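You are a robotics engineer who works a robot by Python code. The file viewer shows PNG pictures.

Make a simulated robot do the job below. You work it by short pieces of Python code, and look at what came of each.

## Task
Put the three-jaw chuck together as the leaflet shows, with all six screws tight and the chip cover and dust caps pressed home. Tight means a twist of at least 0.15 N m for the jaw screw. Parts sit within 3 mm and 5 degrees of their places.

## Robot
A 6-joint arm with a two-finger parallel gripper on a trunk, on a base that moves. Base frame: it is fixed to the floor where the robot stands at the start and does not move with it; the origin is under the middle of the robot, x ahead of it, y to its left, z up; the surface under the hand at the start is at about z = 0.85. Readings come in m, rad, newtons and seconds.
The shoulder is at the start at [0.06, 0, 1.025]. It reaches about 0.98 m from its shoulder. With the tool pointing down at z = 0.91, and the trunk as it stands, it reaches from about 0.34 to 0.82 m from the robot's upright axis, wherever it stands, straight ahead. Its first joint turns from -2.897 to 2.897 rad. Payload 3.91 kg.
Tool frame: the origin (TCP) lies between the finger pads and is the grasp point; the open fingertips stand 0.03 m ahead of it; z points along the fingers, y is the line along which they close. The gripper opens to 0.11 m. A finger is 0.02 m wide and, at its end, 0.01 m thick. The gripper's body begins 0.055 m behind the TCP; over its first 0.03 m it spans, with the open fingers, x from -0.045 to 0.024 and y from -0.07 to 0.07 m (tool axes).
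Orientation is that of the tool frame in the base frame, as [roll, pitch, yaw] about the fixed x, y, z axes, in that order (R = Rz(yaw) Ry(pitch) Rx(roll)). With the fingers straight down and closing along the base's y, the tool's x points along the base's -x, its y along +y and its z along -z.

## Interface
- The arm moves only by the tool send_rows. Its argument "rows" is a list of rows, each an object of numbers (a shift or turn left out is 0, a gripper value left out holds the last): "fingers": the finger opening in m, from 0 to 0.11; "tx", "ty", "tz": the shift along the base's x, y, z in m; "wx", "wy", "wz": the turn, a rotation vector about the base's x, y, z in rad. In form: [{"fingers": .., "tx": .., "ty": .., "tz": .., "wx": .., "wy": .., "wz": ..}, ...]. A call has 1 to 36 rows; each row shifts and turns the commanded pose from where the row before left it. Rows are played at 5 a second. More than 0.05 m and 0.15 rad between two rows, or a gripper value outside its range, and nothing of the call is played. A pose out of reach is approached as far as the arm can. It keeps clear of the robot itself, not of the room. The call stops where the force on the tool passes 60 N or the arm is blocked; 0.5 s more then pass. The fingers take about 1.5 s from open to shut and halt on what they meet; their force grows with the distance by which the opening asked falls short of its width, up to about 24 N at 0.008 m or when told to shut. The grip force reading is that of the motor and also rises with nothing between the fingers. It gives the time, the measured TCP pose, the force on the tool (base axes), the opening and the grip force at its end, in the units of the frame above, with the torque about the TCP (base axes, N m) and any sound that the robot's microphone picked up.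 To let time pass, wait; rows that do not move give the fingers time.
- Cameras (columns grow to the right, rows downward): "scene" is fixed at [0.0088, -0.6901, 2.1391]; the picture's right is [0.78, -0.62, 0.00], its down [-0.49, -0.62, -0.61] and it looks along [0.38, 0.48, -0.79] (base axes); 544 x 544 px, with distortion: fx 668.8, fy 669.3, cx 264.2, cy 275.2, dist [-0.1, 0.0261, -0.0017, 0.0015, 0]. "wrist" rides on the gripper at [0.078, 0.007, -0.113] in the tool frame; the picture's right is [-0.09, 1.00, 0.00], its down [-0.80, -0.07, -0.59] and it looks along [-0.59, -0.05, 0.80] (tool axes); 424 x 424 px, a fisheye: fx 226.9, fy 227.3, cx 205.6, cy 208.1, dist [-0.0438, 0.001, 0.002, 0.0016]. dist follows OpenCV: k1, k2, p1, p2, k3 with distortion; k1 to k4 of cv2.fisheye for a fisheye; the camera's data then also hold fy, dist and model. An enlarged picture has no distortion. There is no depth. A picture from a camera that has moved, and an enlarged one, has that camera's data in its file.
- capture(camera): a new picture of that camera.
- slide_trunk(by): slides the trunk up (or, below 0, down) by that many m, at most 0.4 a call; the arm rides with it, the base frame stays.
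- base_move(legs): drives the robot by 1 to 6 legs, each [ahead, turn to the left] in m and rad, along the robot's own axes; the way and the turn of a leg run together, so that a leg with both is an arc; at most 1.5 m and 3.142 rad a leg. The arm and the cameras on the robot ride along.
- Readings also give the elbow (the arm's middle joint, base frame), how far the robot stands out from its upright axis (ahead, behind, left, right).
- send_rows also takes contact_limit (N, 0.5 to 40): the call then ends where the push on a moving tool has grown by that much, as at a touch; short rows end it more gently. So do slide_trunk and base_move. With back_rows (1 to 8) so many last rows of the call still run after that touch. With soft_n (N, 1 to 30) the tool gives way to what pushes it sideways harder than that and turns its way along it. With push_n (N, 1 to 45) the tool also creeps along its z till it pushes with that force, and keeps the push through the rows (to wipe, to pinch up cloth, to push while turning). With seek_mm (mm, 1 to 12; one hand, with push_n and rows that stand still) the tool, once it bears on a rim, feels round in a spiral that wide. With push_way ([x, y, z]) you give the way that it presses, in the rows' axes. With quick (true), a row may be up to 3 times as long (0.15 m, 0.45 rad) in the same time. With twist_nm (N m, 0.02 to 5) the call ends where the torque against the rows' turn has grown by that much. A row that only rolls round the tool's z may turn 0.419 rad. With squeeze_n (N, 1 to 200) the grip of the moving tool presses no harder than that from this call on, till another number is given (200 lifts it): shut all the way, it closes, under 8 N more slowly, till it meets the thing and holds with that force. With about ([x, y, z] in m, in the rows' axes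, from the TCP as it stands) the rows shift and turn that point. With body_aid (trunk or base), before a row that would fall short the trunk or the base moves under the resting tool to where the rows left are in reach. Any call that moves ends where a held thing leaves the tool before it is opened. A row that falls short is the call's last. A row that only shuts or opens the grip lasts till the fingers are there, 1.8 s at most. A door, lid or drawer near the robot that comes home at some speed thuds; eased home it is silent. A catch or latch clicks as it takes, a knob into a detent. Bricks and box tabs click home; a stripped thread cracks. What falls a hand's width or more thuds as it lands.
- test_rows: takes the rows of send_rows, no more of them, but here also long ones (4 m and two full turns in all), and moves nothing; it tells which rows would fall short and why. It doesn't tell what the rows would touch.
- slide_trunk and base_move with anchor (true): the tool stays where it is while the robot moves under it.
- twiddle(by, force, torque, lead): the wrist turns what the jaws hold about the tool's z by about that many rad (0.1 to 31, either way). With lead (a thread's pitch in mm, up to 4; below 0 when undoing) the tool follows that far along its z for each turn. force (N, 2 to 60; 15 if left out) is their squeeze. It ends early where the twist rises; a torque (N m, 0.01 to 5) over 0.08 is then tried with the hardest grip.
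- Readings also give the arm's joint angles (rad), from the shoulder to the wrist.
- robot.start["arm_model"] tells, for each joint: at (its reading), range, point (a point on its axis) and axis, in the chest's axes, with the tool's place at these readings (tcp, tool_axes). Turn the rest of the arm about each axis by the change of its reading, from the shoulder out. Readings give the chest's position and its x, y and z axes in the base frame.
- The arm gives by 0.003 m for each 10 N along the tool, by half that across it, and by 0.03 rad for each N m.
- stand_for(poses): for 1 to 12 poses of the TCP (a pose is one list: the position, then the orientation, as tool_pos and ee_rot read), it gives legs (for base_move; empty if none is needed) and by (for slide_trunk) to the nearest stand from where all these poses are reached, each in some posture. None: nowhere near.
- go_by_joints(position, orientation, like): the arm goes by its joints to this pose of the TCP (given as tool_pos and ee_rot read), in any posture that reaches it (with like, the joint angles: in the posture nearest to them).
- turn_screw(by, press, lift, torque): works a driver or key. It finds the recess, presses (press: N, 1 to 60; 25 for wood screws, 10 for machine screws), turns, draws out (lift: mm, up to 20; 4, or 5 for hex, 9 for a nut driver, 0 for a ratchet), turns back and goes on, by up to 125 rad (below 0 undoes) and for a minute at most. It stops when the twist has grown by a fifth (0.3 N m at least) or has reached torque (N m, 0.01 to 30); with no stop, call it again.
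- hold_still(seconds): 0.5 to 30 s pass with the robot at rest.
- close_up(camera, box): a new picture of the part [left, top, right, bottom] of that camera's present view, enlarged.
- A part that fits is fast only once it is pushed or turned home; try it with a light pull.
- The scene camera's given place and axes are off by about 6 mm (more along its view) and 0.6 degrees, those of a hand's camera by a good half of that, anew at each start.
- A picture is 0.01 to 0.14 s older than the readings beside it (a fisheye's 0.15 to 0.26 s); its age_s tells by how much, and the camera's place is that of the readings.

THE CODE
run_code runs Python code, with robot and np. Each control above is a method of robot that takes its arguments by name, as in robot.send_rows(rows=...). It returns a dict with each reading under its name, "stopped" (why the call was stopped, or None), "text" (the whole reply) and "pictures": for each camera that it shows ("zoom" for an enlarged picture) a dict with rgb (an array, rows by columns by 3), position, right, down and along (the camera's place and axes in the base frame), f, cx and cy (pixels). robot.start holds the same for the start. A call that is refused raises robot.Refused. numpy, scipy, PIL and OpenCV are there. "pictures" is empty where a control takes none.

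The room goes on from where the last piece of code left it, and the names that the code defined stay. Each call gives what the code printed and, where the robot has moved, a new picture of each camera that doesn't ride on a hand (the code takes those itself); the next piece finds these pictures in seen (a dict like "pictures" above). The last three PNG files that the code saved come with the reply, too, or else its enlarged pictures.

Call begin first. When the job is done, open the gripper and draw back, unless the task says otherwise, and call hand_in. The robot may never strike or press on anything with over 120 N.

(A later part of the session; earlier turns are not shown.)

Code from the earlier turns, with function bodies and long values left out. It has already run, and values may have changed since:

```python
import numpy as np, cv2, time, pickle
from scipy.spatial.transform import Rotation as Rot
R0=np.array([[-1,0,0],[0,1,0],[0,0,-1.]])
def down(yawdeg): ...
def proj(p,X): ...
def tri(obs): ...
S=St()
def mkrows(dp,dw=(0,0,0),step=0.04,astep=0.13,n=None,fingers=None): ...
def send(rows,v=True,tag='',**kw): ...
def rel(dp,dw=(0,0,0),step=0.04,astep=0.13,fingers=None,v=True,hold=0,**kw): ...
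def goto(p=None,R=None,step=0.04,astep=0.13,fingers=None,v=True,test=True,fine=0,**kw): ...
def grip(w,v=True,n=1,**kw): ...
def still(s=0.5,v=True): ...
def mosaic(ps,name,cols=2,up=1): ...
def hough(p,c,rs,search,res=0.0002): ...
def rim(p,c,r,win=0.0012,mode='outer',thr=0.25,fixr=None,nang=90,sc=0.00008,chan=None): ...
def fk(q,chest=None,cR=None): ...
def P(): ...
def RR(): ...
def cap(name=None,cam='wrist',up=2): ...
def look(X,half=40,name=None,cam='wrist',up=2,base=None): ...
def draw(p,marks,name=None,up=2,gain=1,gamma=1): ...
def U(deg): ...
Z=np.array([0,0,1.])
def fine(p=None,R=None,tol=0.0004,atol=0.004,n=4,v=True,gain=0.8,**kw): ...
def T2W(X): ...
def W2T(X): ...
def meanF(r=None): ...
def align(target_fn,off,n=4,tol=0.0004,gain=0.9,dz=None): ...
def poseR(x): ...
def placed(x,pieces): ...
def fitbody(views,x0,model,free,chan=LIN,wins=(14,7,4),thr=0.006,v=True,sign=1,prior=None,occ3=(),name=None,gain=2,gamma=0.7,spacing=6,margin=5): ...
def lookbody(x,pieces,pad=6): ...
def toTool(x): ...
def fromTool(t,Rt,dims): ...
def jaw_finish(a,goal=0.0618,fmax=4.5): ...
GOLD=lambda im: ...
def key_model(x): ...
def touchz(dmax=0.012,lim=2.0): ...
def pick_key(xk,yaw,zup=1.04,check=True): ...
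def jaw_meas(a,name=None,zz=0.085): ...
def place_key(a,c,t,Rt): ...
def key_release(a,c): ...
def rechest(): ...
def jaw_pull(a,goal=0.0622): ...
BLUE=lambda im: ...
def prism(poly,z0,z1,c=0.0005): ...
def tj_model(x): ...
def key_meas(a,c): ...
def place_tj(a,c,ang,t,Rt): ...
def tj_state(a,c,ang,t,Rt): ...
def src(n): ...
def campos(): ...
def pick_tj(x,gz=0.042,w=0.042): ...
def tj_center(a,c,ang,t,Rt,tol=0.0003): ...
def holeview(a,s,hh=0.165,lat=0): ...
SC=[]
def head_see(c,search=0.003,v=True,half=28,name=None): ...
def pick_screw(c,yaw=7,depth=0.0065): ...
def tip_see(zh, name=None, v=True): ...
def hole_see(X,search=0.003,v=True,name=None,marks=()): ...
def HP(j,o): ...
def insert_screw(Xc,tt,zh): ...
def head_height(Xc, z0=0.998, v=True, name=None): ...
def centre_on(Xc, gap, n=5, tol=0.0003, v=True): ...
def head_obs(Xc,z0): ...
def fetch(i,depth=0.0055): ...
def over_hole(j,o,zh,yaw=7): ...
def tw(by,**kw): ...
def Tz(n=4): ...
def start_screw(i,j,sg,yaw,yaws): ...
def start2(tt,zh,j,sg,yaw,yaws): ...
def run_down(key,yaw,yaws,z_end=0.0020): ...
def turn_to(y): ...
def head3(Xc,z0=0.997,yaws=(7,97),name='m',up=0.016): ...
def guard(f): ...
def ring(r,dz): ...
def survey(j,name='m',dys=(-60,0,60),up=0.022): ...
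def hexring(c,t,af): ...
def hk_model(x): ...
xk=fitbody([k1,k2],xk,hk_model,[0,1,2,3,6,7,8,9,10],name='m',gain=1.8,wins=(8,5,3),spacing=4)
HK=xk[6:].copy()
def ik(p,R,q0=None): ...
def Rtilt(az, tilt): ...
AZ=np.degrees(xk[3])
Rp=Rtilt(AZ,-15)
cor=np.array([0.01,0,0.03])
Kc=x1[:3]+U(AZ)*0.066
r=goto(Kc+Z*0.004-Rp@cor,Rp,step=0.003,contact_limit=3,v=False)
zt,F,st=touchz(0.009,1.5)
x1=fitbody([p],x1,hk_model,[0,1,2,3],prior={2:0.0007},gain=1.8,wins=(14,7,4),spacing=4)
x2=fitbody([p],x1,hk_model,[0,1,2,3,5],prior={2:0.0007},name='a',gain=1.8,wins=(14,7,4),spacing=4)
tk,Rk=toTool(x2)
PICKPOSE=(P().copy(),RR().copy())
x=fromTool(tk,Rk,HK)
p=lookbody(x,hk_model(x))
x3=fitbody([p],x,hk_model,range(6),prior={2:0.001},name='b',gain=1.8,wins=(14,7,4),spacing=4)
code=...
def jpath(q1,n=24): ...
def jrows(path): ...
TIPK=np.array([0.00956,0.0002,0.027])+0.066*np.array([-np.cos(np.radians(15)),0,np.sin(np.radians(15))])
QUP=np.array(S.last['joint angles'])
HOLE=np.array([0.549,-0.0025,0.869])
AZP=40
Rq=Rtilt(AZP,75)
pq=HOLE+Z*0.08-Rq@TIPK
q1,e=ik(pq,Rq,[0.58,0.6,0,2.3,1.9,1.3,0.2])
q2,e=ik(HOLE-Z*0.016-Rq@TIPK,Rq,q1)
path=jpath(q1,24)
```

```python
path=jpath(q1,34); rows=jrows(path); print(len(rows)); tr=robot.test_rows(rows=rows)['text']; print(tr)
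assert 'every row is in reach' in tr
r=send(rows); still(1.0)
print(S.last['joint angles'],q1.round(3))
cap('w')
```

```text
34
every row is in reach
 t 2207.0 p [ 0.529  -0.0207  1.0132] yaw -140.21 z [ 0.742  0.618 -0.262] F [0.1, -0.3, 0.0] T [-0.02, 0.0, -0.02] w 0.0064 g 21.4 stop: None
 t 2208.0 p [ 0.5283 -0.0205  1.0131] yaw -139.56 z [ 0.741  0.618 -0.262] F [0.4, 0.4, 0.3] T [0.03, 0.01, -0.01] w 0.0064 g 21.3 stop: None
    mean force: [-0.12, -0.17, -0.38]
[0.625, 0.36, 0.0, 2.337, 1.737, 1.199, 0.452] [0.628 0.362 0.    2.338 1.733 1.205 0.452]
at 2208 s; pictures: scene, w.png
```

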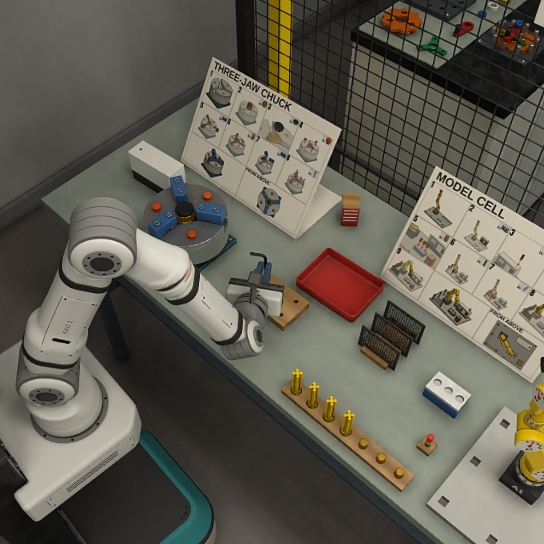

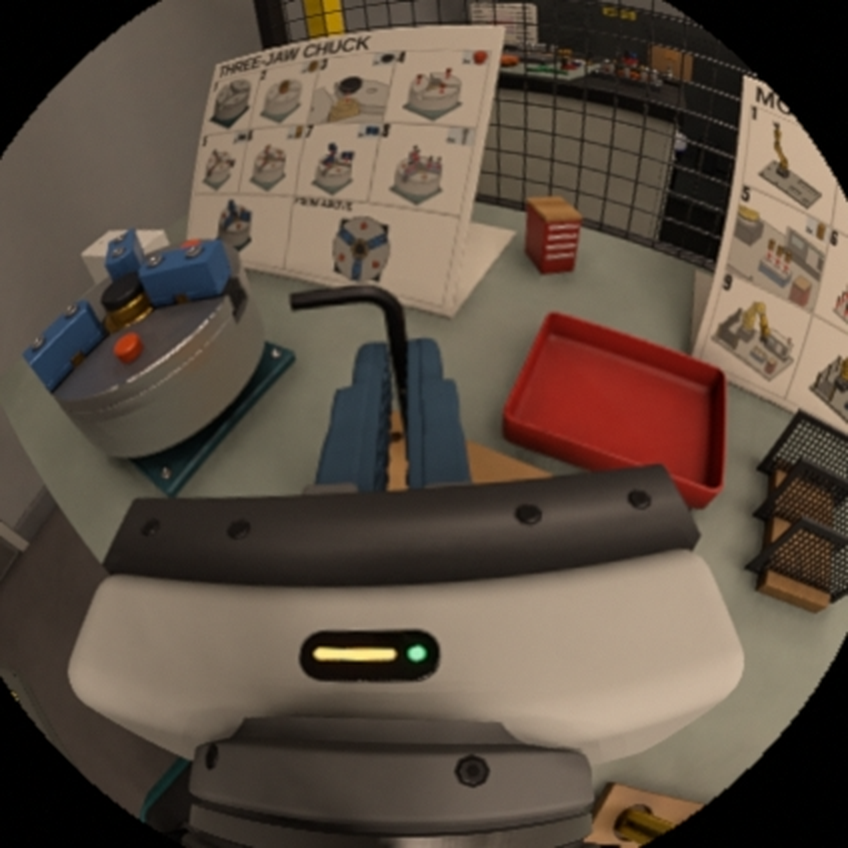

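```python
r=goto(HOLE+Z*0.015-Rq@TIPK,Rq,step=0.006,contact_limit=3); still(1.0,v=False)
pw=cap('w')
p=look(HOLE+np.array([0.02,0,0]),80,'b')
RH=[np.r_[s[:2],0.869] for s in SC]
draw(p,[c_+0.0054*np.array([U(k) for k in range(0,361,15)]) for c_ in RH]+[T2W(TIPK)],'b',gain=1.5)
look(HOLE+Z*0.03,40,'c',cam='scene')
```

```text
t 2211.0 p [ 0.5262 -0.019   0.9492] yaw -140.91 z [ 0.739  0.62  -0.263] F [-0.2, -0.9, -0.4] T [-0.01, -0.03, 0.0] w 0.0064 g 21.0 stop: None
at 2212 s; pictures: scene, w.png, b.png, c.png
```

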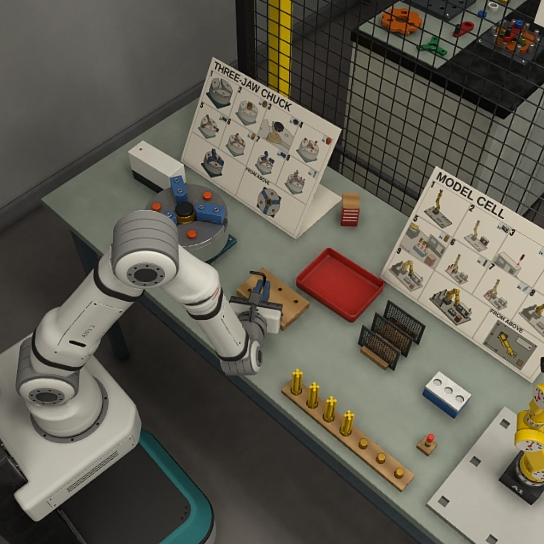

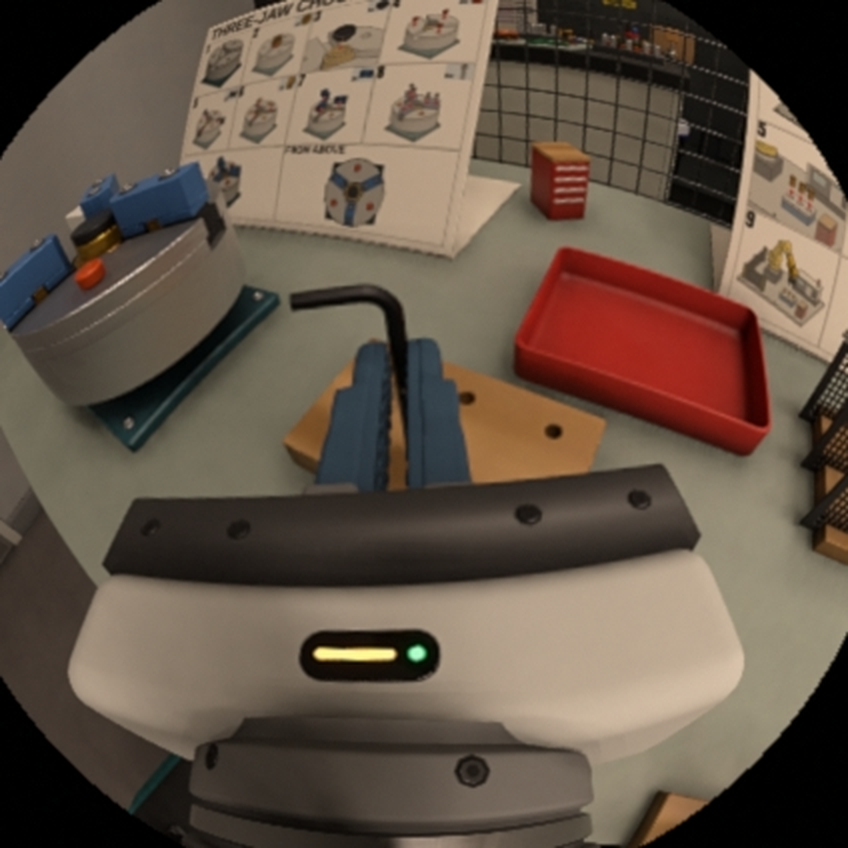

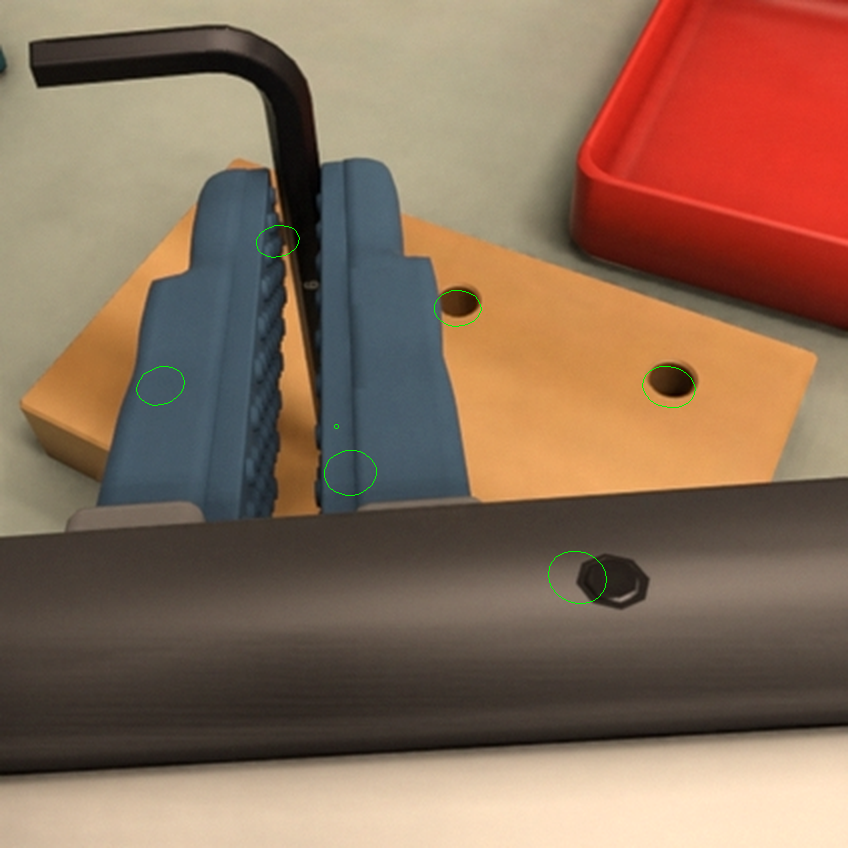

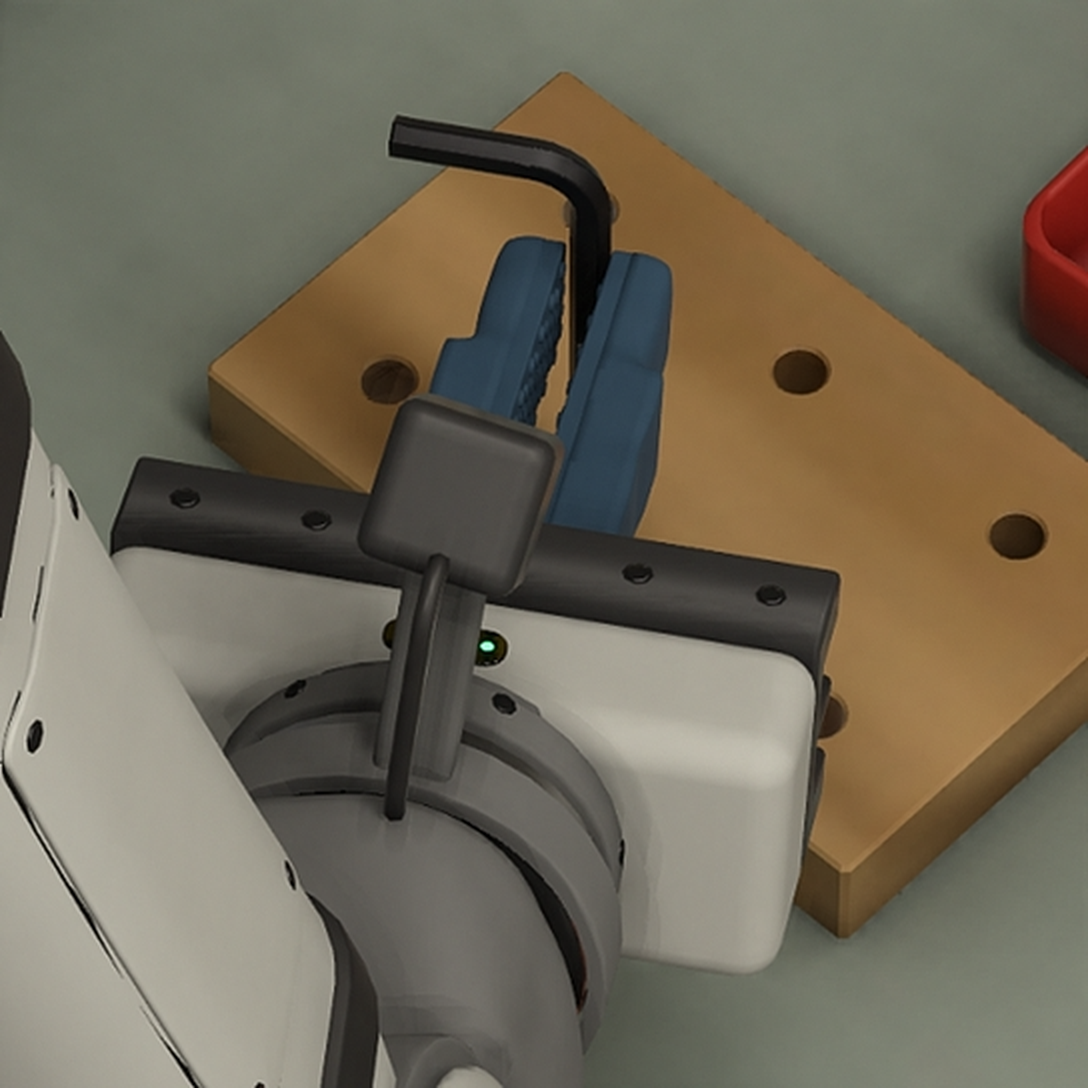

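```python
def rack_hole(X,search=0.004,v=True):
    p=look(X,28); b=hough(p,X,[0.0046],search,res=0.0001)
    cc,r,q=rim(p,b[1],0.0054,win=0.0004,mode='max')
    if v: print('  rack hole',cc,'r %.2f q %.2f'%(r*1000,q),'hough',b[1],'%.2f'%b[0])
    return cc,p,b
ims=[]
for i in(4,5):
    cc,p,b=rack_hole(RH[i]); ims.append(draw(p,[cc+0.0054*np.array([U(k) for k in range(0,361,15)])],up=1,gain=1.5))
    print(i,(cc-RH[i])*1000)
# key pose in the tool as it lay when gripped
Rk0=PICKPOSE[1].T@poseR(x1); tk0=(x1[:3]-PICKPOSE[0])@PICKPOSE[1]; print(tk0,TIPK)
x=fromTool(TIPK,Rk0,HK); p=lookbody(x,hk_model(x))
im=draw(p,[V[[0,1,2,3,4,5,0]] for V in placed(x,hk_model(x))]+[placed(x,hk_model(x))[-1][[6,7,8,9,10,11,6]],x[:3]+poseR(x)@np.array([0.0463,0,0.0029])],'b',gain=2.5)
mosaic(ims,'m',cols=2,up=1)
```

```text
rack hole [0.6005 0.005  0.869 ] r 5.31 q 0.83 hough [0.6    0.0046 0.869 ] 0.94
4 [2.2408 1.2616 0.    ]
  rack hole [ 0.6072 -0.0452  0.869 ] r 5.32 q 0.86 hough [ 0.6067 -0.0453  0.869 ] 0.99
5 [2.5638 0.5518 0.    ]
[-0.0549  0.      0.0445] [-0.0542  0.0002  0.0441]
at 2212 s; pictures: b.png, m.png
```

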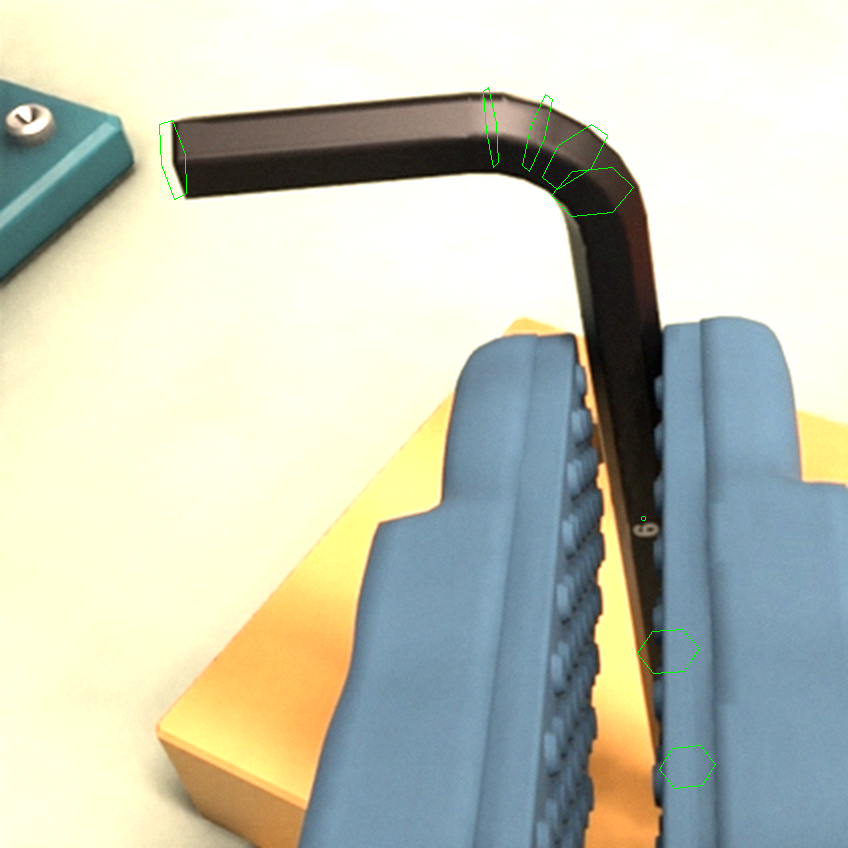

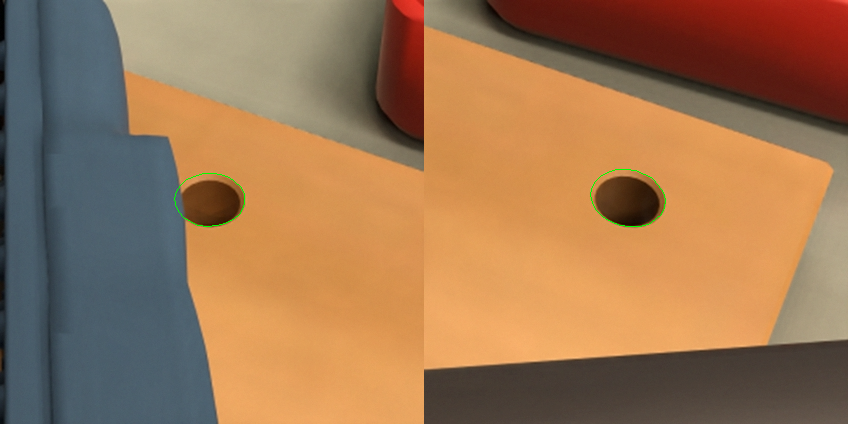

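```python
TIPK=np.array([-0.0545,-0.0003,0.0443])
base=HOLE+Z*0.018-Rq@TIPK; obs=[]; ims=[]
for dy in(-0.032,0.036):
    r=goto(base+Rq[:,1]*dy+U(AZP+180)*0.012,Rq,step=0.008,contact_limit=3,v=False); assert not r['stopped']; still(1.0,v=False)
    cc,p,b=rack_hole(HOLE+np.array([0.002,0.001,0]),0.005)
    obs.append((p,proj(p,cc))); ims.append(draw(p,[cc+0.0054*np.array([U(k) for k in range(0,361,15)])],up=1,gain=1.5))
print(tri(obs)); mosaic(ims,'m',cols=2,up=2)
```

```text
rack hole [ 0.5492 -0.0024  0.869 ] r 5.32 q 0.82 hough [ 0.5487 -0.0027  0.869 ] 0.99
  rack hole [ 0.5551 -0.0037  0.869 ] r 5.40 q 0.49 hough [ 0.555  -0.0039  0.869 ] 0.14
(array([0.5593, 0.004 , 0.8545]), [np.float64(0.001582830704920738), np.float64(0.0015828307049206229)])
at 2219 s; pictures: scene, m.png
```

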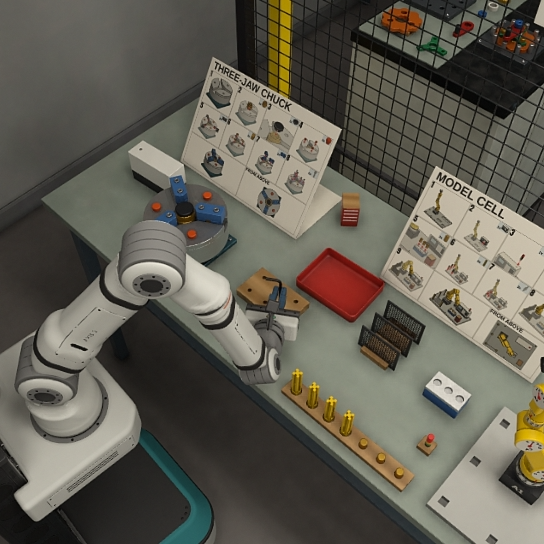

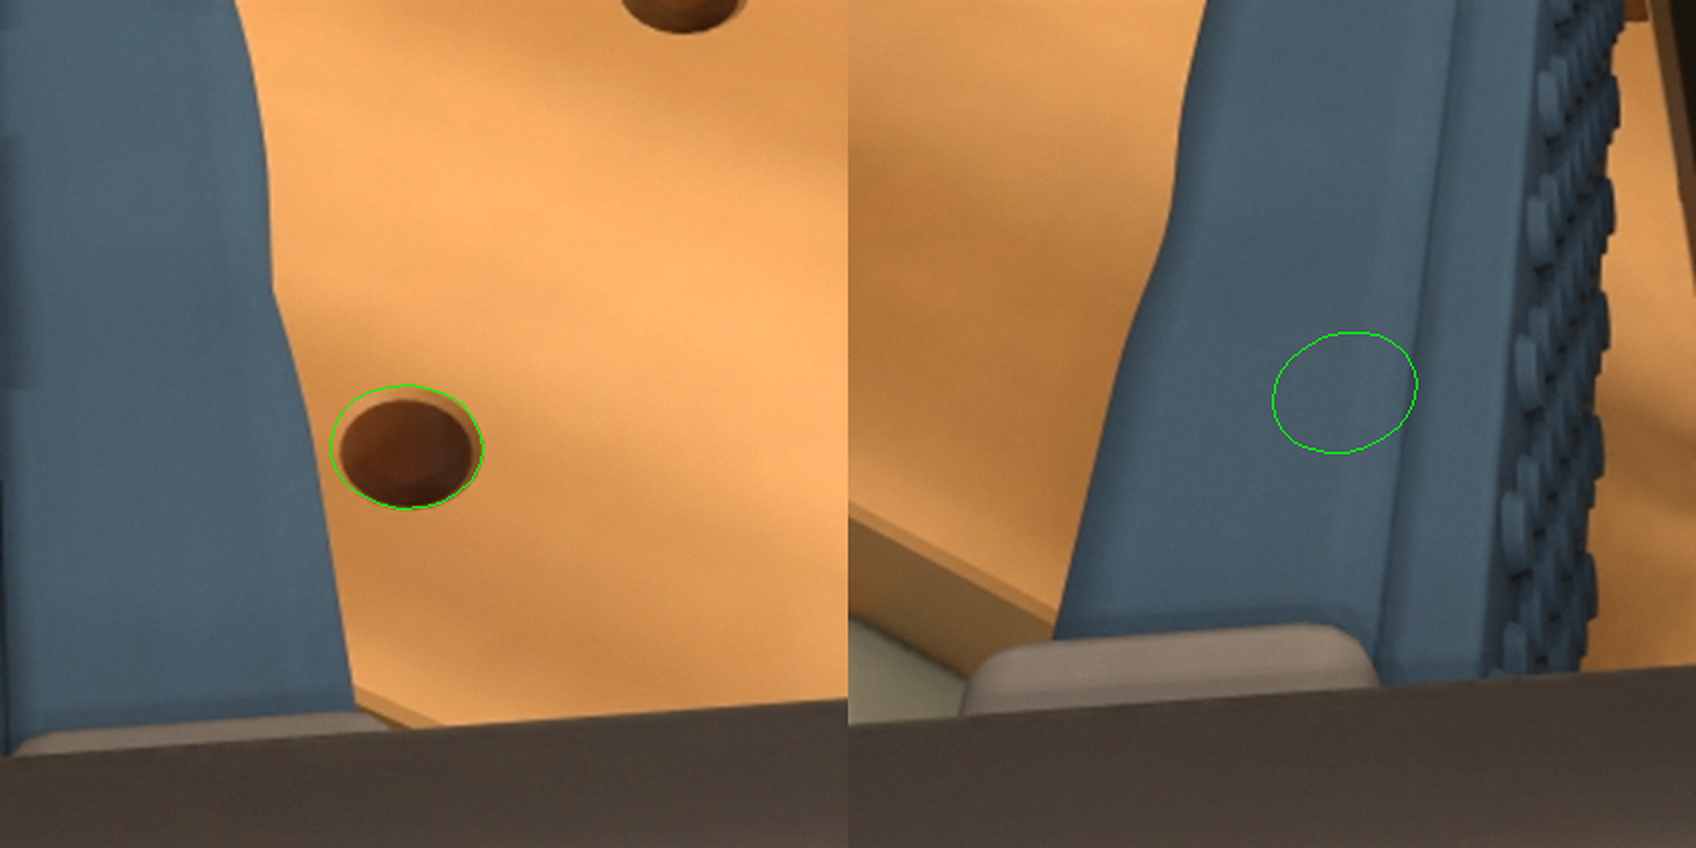

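```python
HOLE=np.array([0.5488,-0.0025,0.870])
r=goto(HOLE+Z*0.018-Rq@TIPK,Rq,step=0.008,contact_limit=3,v=False); assert not r['stopped']
r=goto(HOLE+Z*0.005-Rq@TIPK,Rq,step=0.004,contact_limit=3,v=False); assert not r['stopped']
still(v=False)
def rack_now():
    c4,p4,b4=rack_hole(RH[4]+np.array([0.002,0.001,0]),v=False); c5,p5,b5=rack_hole(RH[5]+np.array([0.002,0.001,0]),v=False)
    o=p4['position']; k=0.05/np.linalg.norm(c4-c5); a4=o+(c4-o)*k; a5=o+(c5-o)*k; u=(a4-a5)/0.05; n=np.array([u[1],-u[0],0])
    print('  h4',a4,'h1',a4-0.05*n,'scores %.2f %.2f'%(b4[0],b5[0])); return a4-0.05*n
h1=rack_now(); print('tip',T2W(TIPK),'key dir',(RR()@Rk0)[:,0])
```

```text
h4 [0.5988 0.0047 0.8692] h1 [ 0.5493 -0.0023  0.8692] scores 0.94 0.99
tip [ 0.5473 -0.0019  0.8742] key dir [0.0026 0.0022 1.    ]
at 2223 s; pictures: scene, 3738_zoom.png, 3739_zoom.png
```

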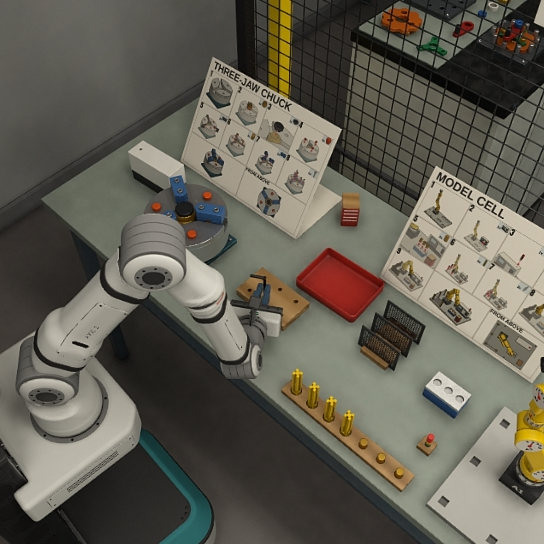

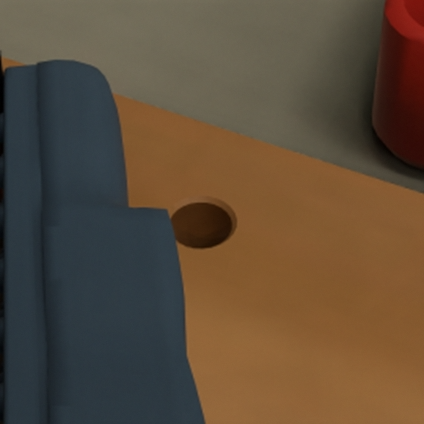

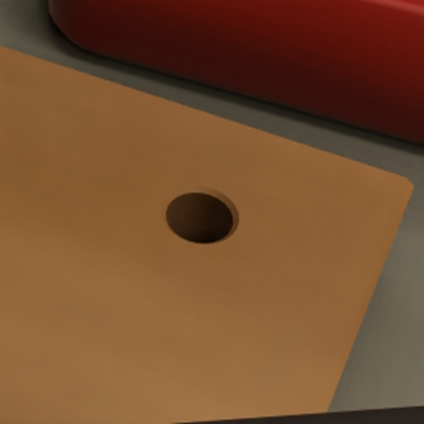

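```python
d,gap=align(rack_now,TIPK,tol=0.0006,n=3)
for i in range(16):
    r=rel([0,0,-0.0015],v=False,hold=3); F=meanF(r); print(T2W(TIPK),F)
    if F[2]>0.7 or np.linalg.norm(F[:2])>1.5: break
x=fromTool(TIPK,Rk0,HK); p=lookbody(x,hk_model(x))
im=draw(p,[V[[0,1,2,3,4,5,0]] for V in placed(x,hk_model(x))]+[placed(x,hk_model(x))[-1][[6,7,8,9,10,11,6]],x[:3]+poseR(x)@np.array([0.0463,0,0.0029])],'b',gain=2.5)
```

```text
h4 [0.5988 0.0047 0.8692] h1 [ 0.5493 -0.0022  0.8692] scores 0.94 0.99
  align d mm [ 1.99 -0.37  0.  ] gap 5.0
  h4 [0.5976 0.0039 0.8702] h1 [ 0.548  -0.0027  0.8702] scores 0.72 0.99
  align d mm [-1.4  -0.77  0.  ] gap 3.1
  h4 [0.5984 0.0045 0.8696] h1 [ 0.5489 -0.0027  0.8696] scores 0.77 0.99
  align d mm [ 0.85 -0.37  0.  ] gap 5.0
[ 0.5485 -0.0026  0.8732] [ 0.25 -0.22  0.3 ]
[ 0.5485 -0.0026  0.8708] [ 0.4   0.27 -0.01]
[ 0.5491 -0.003   0.8698] [ 0.13 -0.09 -0.11]
[ 0.549  -0.0028  0.8686] [ 0.26 -0.05 -0.15]
[ 0.5482 -0.0015  0.867 ] [ 0.01 -0.04 -0.34]
[ 0.5484 -0.0026  0.8654] [ 0.18  0.23 -0.34]
[ 0.5485 -0.0027  0.8631] [ 0.02 -0.25  0.09]
[ 0.5483 -0.0024  0.8622] [ 0.04  0.02 -0.5 ]
[ 0.5485 -0.0037  0.8609] [-0.1   0.06 -0.25]
[ 0.5483 -0.0033  0.86  ] [ 0.06 -0.03 -0.26]
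[ 0.5488 -0.0038  0.8582] [-0.18  0.02 -0.64]
[ 0.5485 -0.0033  0.8569] [-0.18  0.32 -0.03]
[ 0.5489 -0.003   0.8568] [-0.22 -0.07  4.96]
at 2236 s; pictures: scene, b.png
```

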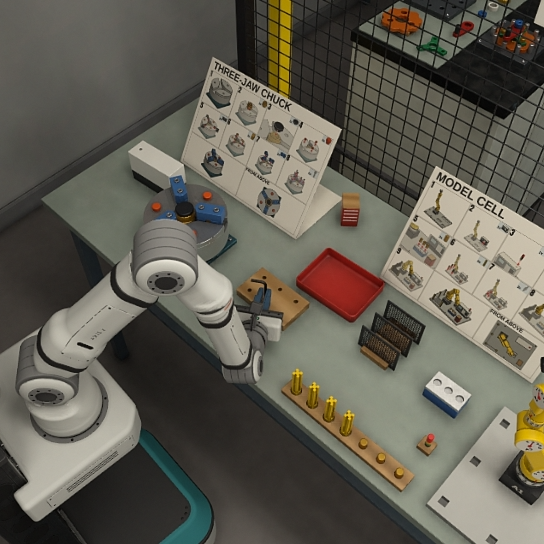

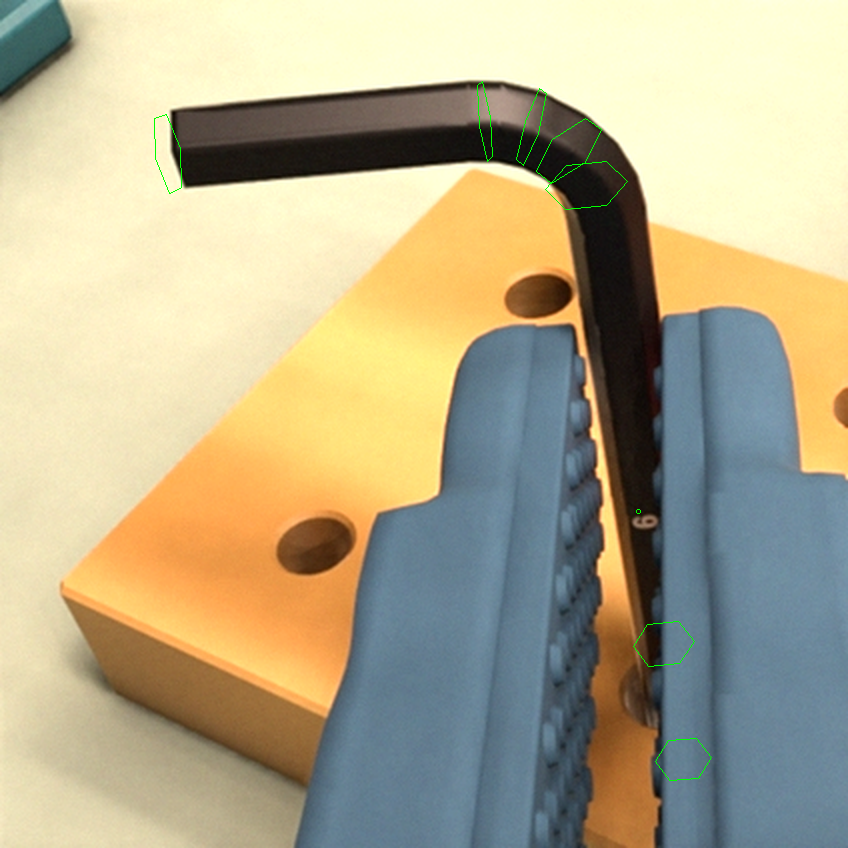

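```python
rel([0,0,0.0012],v=False,hold=2); print(meanF())
STANDPOSE=(P().copy(),RR().copy(),np.array(S.last['joint angles']))
for w in(0.010,0.014,0.018,0.022,0.026,0.030,0.036,0.044):
    send([{'fingers':w},{}],v=False)
still(1.0)
pw=cap('w')
look(HOLE+Z*0.04,60,'b')
```

```text
[ 0.47 -0.4   3.05]
 t 2243.0 p [ 0.5269 -0.0202  0.9198] yaw -139.93 z [ 0.742  0.621 -0.254] F [0.0, -0.4, 0.0] T [-0.01, 0.0, 0.0] w 0.0442 g 0.0 stop: None
    mean force: [0.01, -0.13, -0.05]
at 2243 s; pictures: scene, w.png, b.png
```

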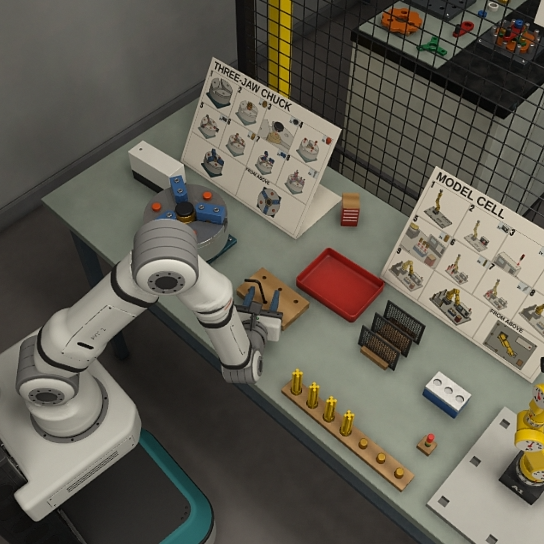

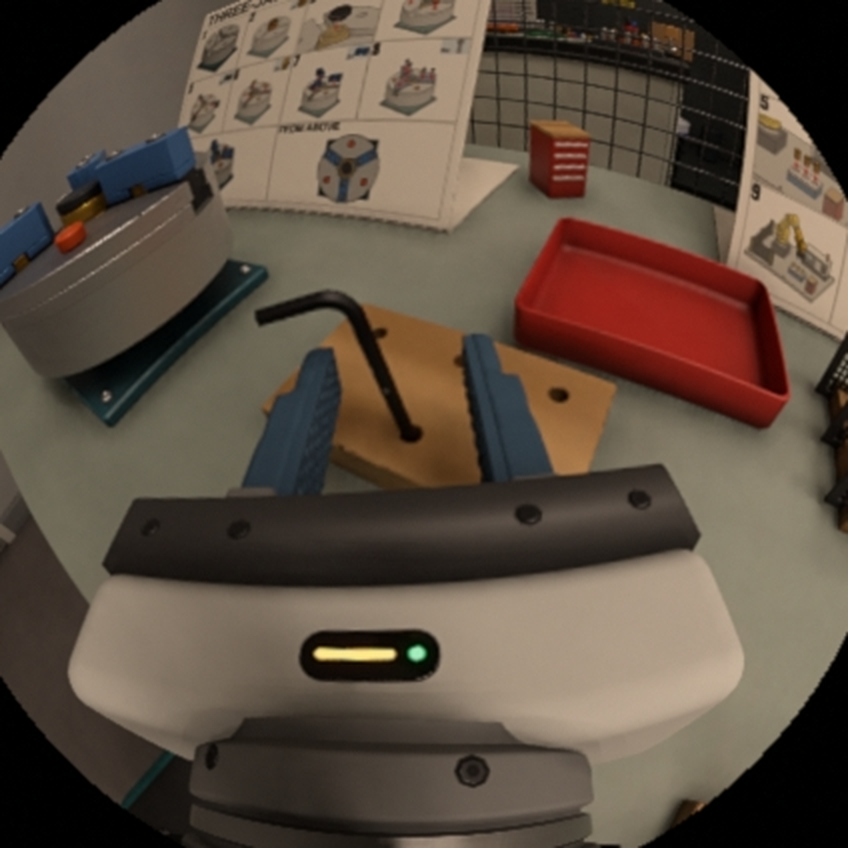

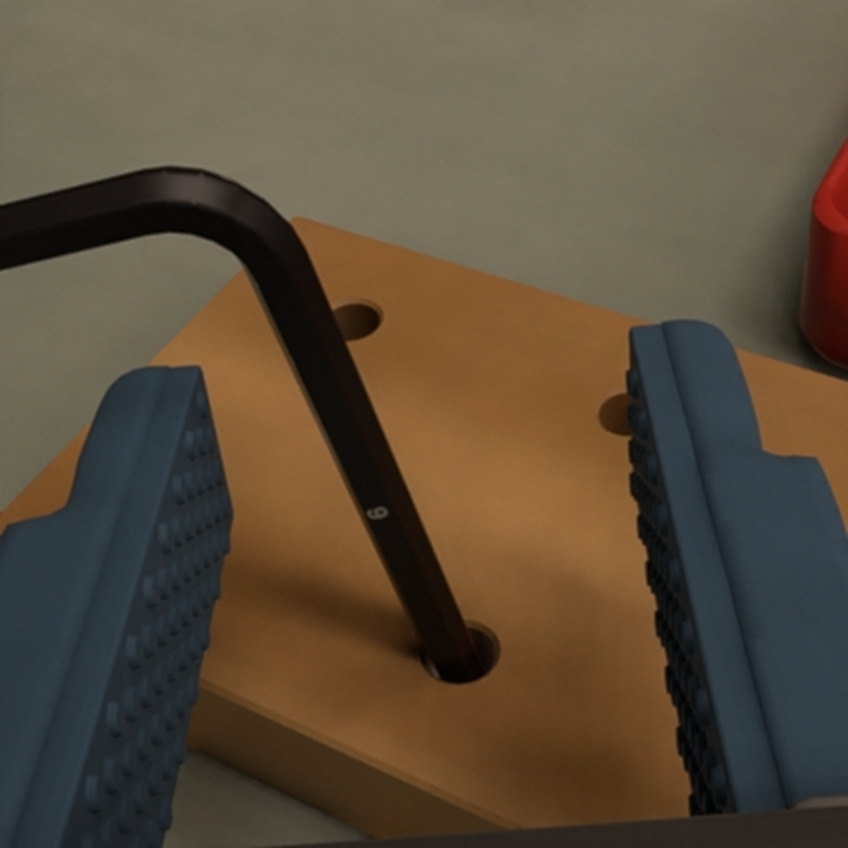

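```python
code='''
def hku_model(x): return [V[:,[1,2,0]] for V in hk_model(x)]
def rackocc(z=0.8695):
    return [np.array([[0.5488+0.012*np.cos(k),-0.0025+0.012*np.sin(k),zz] for k in np.linspace(0,6.28,12) for zz in(0.85,z)])]
'''
exec(code); open('lib10.py','a').write(code)
xu=np.r_[HOLE[:2]-U(130)[:2]*0.0015,0.8565,np.radians(130),np.radians(12),0,HK]
pk0=lookbody(xu,hku_model(xu))
xu=fitbody([pk0],xu,hku_model,range(6),prior={0:0.001,1:0.001,2:0.001},name='a',gain=1.8,wins=(30,20,10,5),spacing=4,occ3=rackocc())
r=rel(U(AZP+180)*0.032,step=0.004,contact_limit=2,v=False); assert not r['stopped']
r=rel([0,0,0.11],step=0.015,contact_limit=3,v=False); assert not r['stopped']
still(v=False)
qd,e=ik(np.array([0.545,0.03,1.04]),down(60),QUP); print(qd,e)
path=jpath(qd,30)
for p_,R_ in path[::5]: print(p_,'tip',p_+R_[:,2]*0.03,'wrist',p_-R_[:,2]*0.205)
rows=jrows(path); tr=robot.test_rows(rows=rows)['text']; print(len(rows),tr)
assert 'every row is in reach' in tr and min((p_+R_[:,2]*0.03)[2] for p_,R_ in path)>0.985
send(rows); still(1.0,v=False)
pk1=lookbody(xu,hku_model(xu))
xu1=fitbody([pk0,pk1],xu,hku_model,range(6),name='m',gain=1.8,wins=(20,10,5),spacing=4,occ3=rackocc())
```

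```text
fit [ 0.5438 -0.011   0.86  ] ypr [126.16  11.01   4.21] [89.34 32.19  6.96  5.71  5.64] med res mm 0.030 n 229
[ 0.1028  0.2692  0.      1.8304 -0.0001  1.0419 -1.09  ] 7.212542874835192e-15
[ 0.5013 -0.0416  1.0307] tip [ 0.5236 -0.023   1.0231] wrist [ 0.3489 -0.1685  1.0826]
[0.4972 0.0039 1.0225] tip [0.5125 0.0268 1.0106] wrist [ 0.3921 -0.1521  1.104 ]
[0.489  0.0318 1.0127] tip [0.4972 0.0552 0.9958] wrist [ 0.4328 -0.1281  1.128 ]
[0.4851 0.0428 1.0052] tip [0.4874 0.0633 0.9834] wrist [ 0.4696 -0.0971  1.1543]
[0.4917 0.0415 1.0047] tip [0.4903 0.0563 0.9786] wrist [ 0.5013 -0.0597  1.1827]
[0.5119 0.0346 1.0152] tip [0.5097 0.0422 0.9862] wrist [ 0.5267 -0.0169  1.213 ]
[0.545 0.03  1.04 ] tip [0.545 0.03  1.01 ] wrist [0.545 0.03  1.245]
30 every row is in reach
Traceback (most recent call last):
  File "code169", line 17, in <module>
    assert 'every row is in reach' in tr and min((p_+R_[:,2]*0.03)[2] for p_,R_ in path)>0.985
           ^^^^^^^^^^^^^^^^^^^^^^^^^^^^^^^^^^^^^^^^^^^^^^^^^^^^^^^^^^^^^^^^^^^^^^^^^^^^^^^^^^^
AssertionError
at 2250 s; pictures: scene, a.png
```

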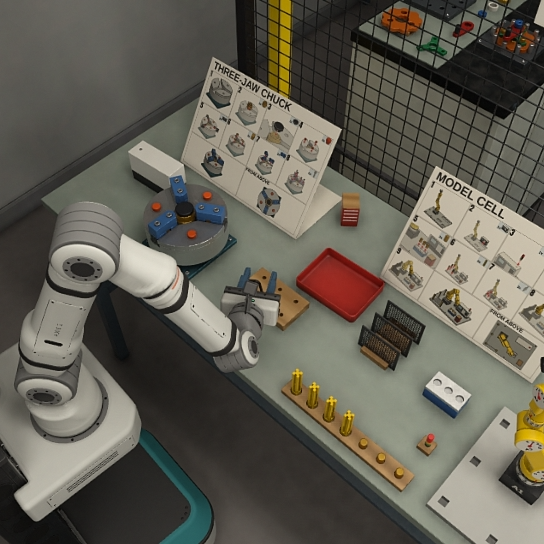

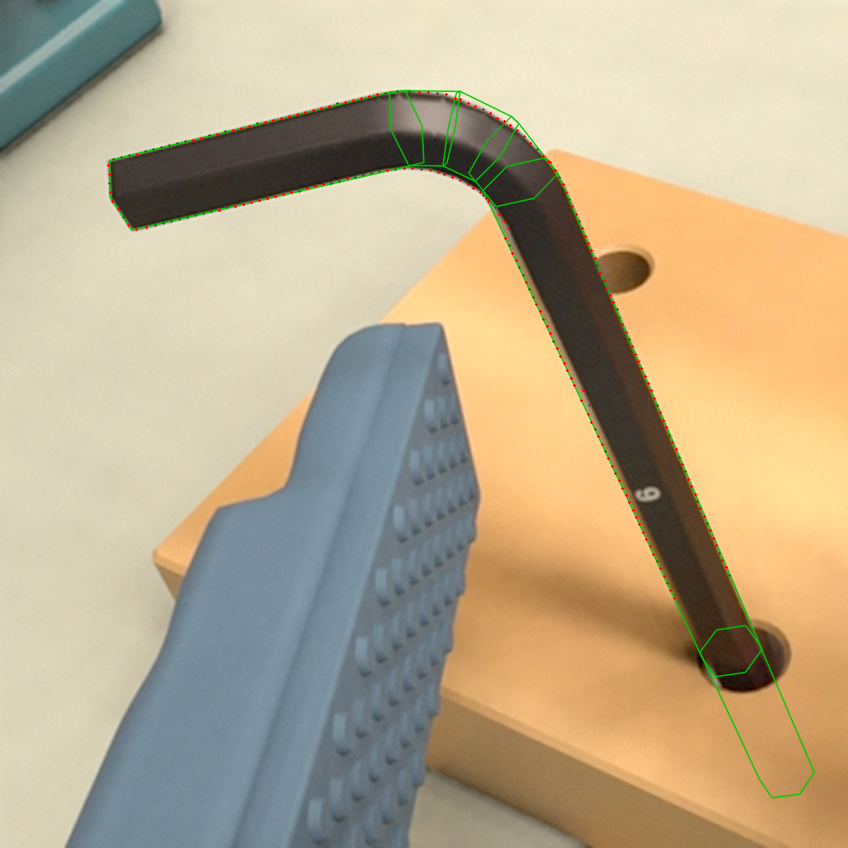

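```python
rel([0,0,0.02],v=False); still(v=False)
qd,e=ik(np.array([0.545,0.03,1.055]),down(60),QUP)
path=jpath(qd,30); rows=jrows(path); tr=robot.test_rows(rows=rows)['text']; print(len(rows),tr,min((p_+R_[:,2]*0.03)[2] for p_,R_ in path))
assert 'every row is in reach' in tr
send(rows); still(1.0,v=False)
xu=np.r_[HOLE[:2]-U(130)[:2]*0.0015,0.8565,np.radians(130),np.radians(12),0,HK]
KM=np.array([0.54,0.008,0.93]); views=[]
for y in(40,130):
    turn_to(y); goto(np.r_[(KM+U(y)*0.005)[:2],1.02],down(y),v=False); still(1.0,v=False)
    views.append(lookbody(xu,hku_model(xu),pad=12))
xu1=fitbody(views,xu,hku_model,range(6),name='m',gain=1.8,wins=(30,20,10,5),spacing=4,occ3=rackocc())
```

```text
30 every row is in reach 0.9959277323003204
 t 2258.0 p [0.5462 0.0299 1.0542] yaw 59.93 z [ 0.001 -0.    -1.   ] F [1.0, 0.1, 0.3] T [0.01, 0.01, 0.01] w 0.0442 g 0.0 stop: None
fit [ 0.5503 -0.0036  0.8561] ypr [128.53  10.34   0.88] [89.34 32.19  6.96  5.71  5.64] med res mm 0.054 n 251
at 2266 s; pictures: scene, m.png
```

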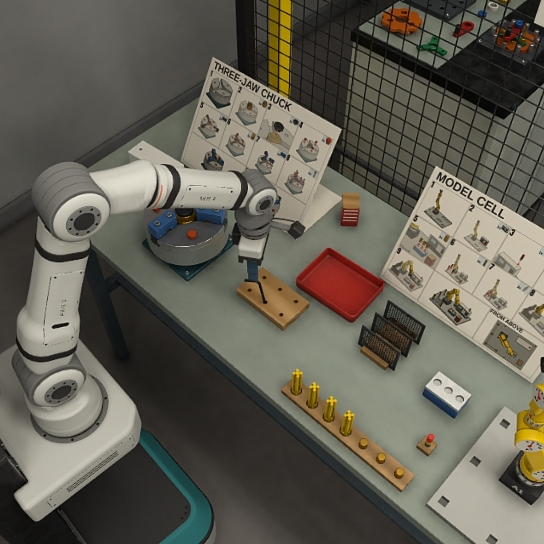

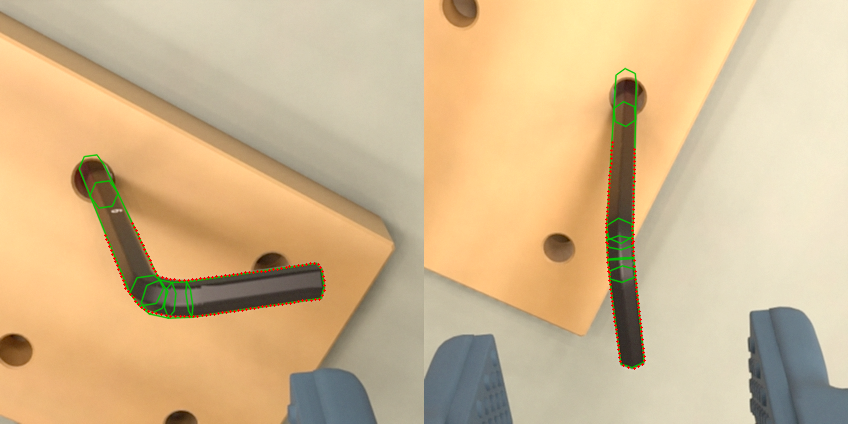

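```python
TK=np.array([0.004,0,0.0843])
def gpose(x,back=0):
    R=poseR(x)@R0; return x[:3]-R@(TK+np.array([0,0,back])),R
grip(0.022,v=False,squeeze_n=200)
pp,R=gpose(xu1,0.05); print(pp)
goto(pp,R,step=0.01,v=False); still(1.0,v=False); fine(pp,R,n=2)
v3=lookbody(xu1,hku_model(xu1),pad=12)
xu2=fitbody([v3],xu1,hku_model,[0,1,2],prior={0:0.001,1:0.001,2:0.0007},gain=1.8,wins=(14,7,4),spacing=4,occ3=rackocc())
pp,R=gpose(xu2,0)
r=goto(pp,R,step=0.004,contact_limit=2,v=False); assert not r['stopped']
still(1.0,v=False); fine(pp,R,n=3)
v4=lookbody(xu2,hku_model(xu2),pad=12)
xu3=fitbody([v4],xu2,hku_model,[0,1,2],prior={0:0.001,1:0.001,2:0.0007},name='a',gain=1.8,wins=(14,7,4),spacing=4,occ3=rackocc())
t_,R_=toTool(xu3); print('tip in tool',t_*1000,np.degrees(Rot.from_matrix(R0@R_).as_euler('ZYX')))
```

```text
[0.5344 0.0196 0.9874]
fine 1 p [0.5337 0.0194 0.9872] err mm [-0.7  -0.18 -0.28] mrad [ 4.6 -2.  -0.8]
fit [ 0.5501 -0.0039  0.8579] ypr [128.53  10.34   0.88] [89.34 32.19  6.96  5.71  5.64] med res mm 0.047 n 125
fine 2 p [0.5399 0.0117 0.9406] err mm [ 0.72 -0.11  0.58] mrad [ 3.7 -1.7  2. ]
fit [ 0.5506 -0.0033  0.855 ] ypr [128.53  10.34   0.88] [89.34 32.19  6.96  5.71  5.64] med res mm 0.046 n 119
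tip in tool [ 2.8272 -0.0123 87.5289] [-0.0751  0.1013  0.2263]
at 2276 s; pictures: scene, a.png
```

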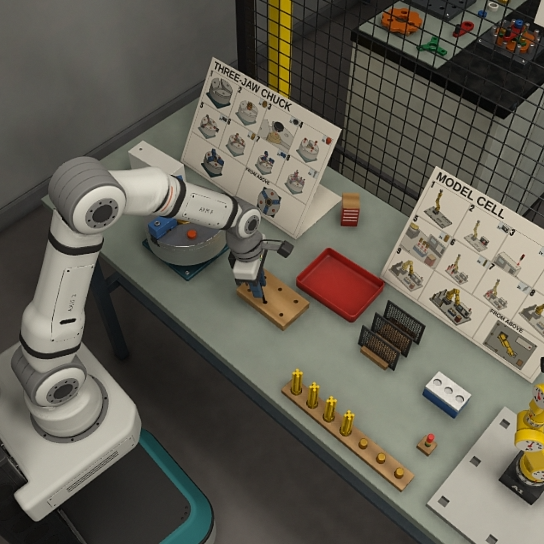

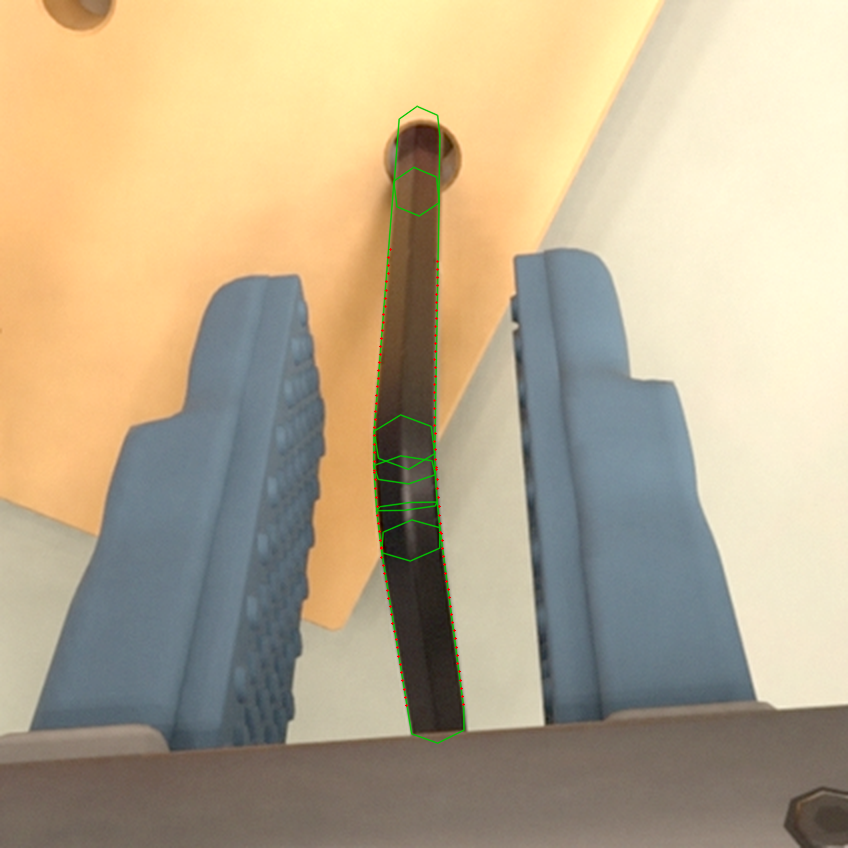

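```python
print('by xu1',W2T(xu1[:3])*1000)
TK1=W2T(xu1[:3]); GRIP2=(P().copy(),RR().copy())
grip(0.0,n=2)
r=rel(-RR()[:,2]*0.02,step=0.002,contact_limit=4); assert not r['stopped']
rel([0,0,0.02],v=False)
goto([0.549,0.0,1.0],down(128),v=False); still(1.0)
x=fromTool(np.array([TK1[0],0,TK1[2]]),R0,HK); p=lookbody(x,hku_model(x),pad=10)
xh=fitbody([p],x,hku_model,[0,1,3,5],name='a',gain=1.8,wins=(14,7,4),spacing=4,margin=2,prior={3:0.03})
t_,R_=toTool(xh); print('tip in tool',t_*1000,np.degrees(Rot.from_matrix(R0@R_).as_euler('ZYX')))
look(T2W([0,0,0.075]),28,'b')
```

```text
by xu1 [ 3.0433  0.4639 86.5213]
 t 2277.0 p [0.54   0.0114 0.9407] yaw 128.54 z [ 0.102 -0.147 -0.984] F [0.0, 0.5, 0.1] T [-0.01, -0.02, 0.0] w 0.0057 g 24.2 stop: None
    mean force: [-0.14, 0.03, -0.02]
 t 2279.5 p [0.5385 0.0147 0.9599] yaw 128.64 z [ 0.102 -0.147 -0.984] F [0.1, 0.3, 0.1] T [0.03, -0.02, -0.02] w 0.0057 g 23.9 stop: None
 t 2282.0 p [0.548  0.0011 1.0002] yaw 128.05 z [ 0.001 -0.    -1.   ] F [0.4, -0.7, -1.0] T [-0.04, -0.02, 0.01] w 0.0057 g 23.8 stop: None
    mean force: [-0.04, -0.24, -0.51]
fit [ 0.5501 -0.0017  0.9137] ypr [127.64   0.06  -0.05] [89.34 32.19  6.96  5.71  5.64] med res mm 0.007 n 54
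tip in tool [ 3.3958  0.1196 86.5215] [-0.4177  0.0004  0.015 ]
at 2282 s; pictures: scene, a.png, b.png
```

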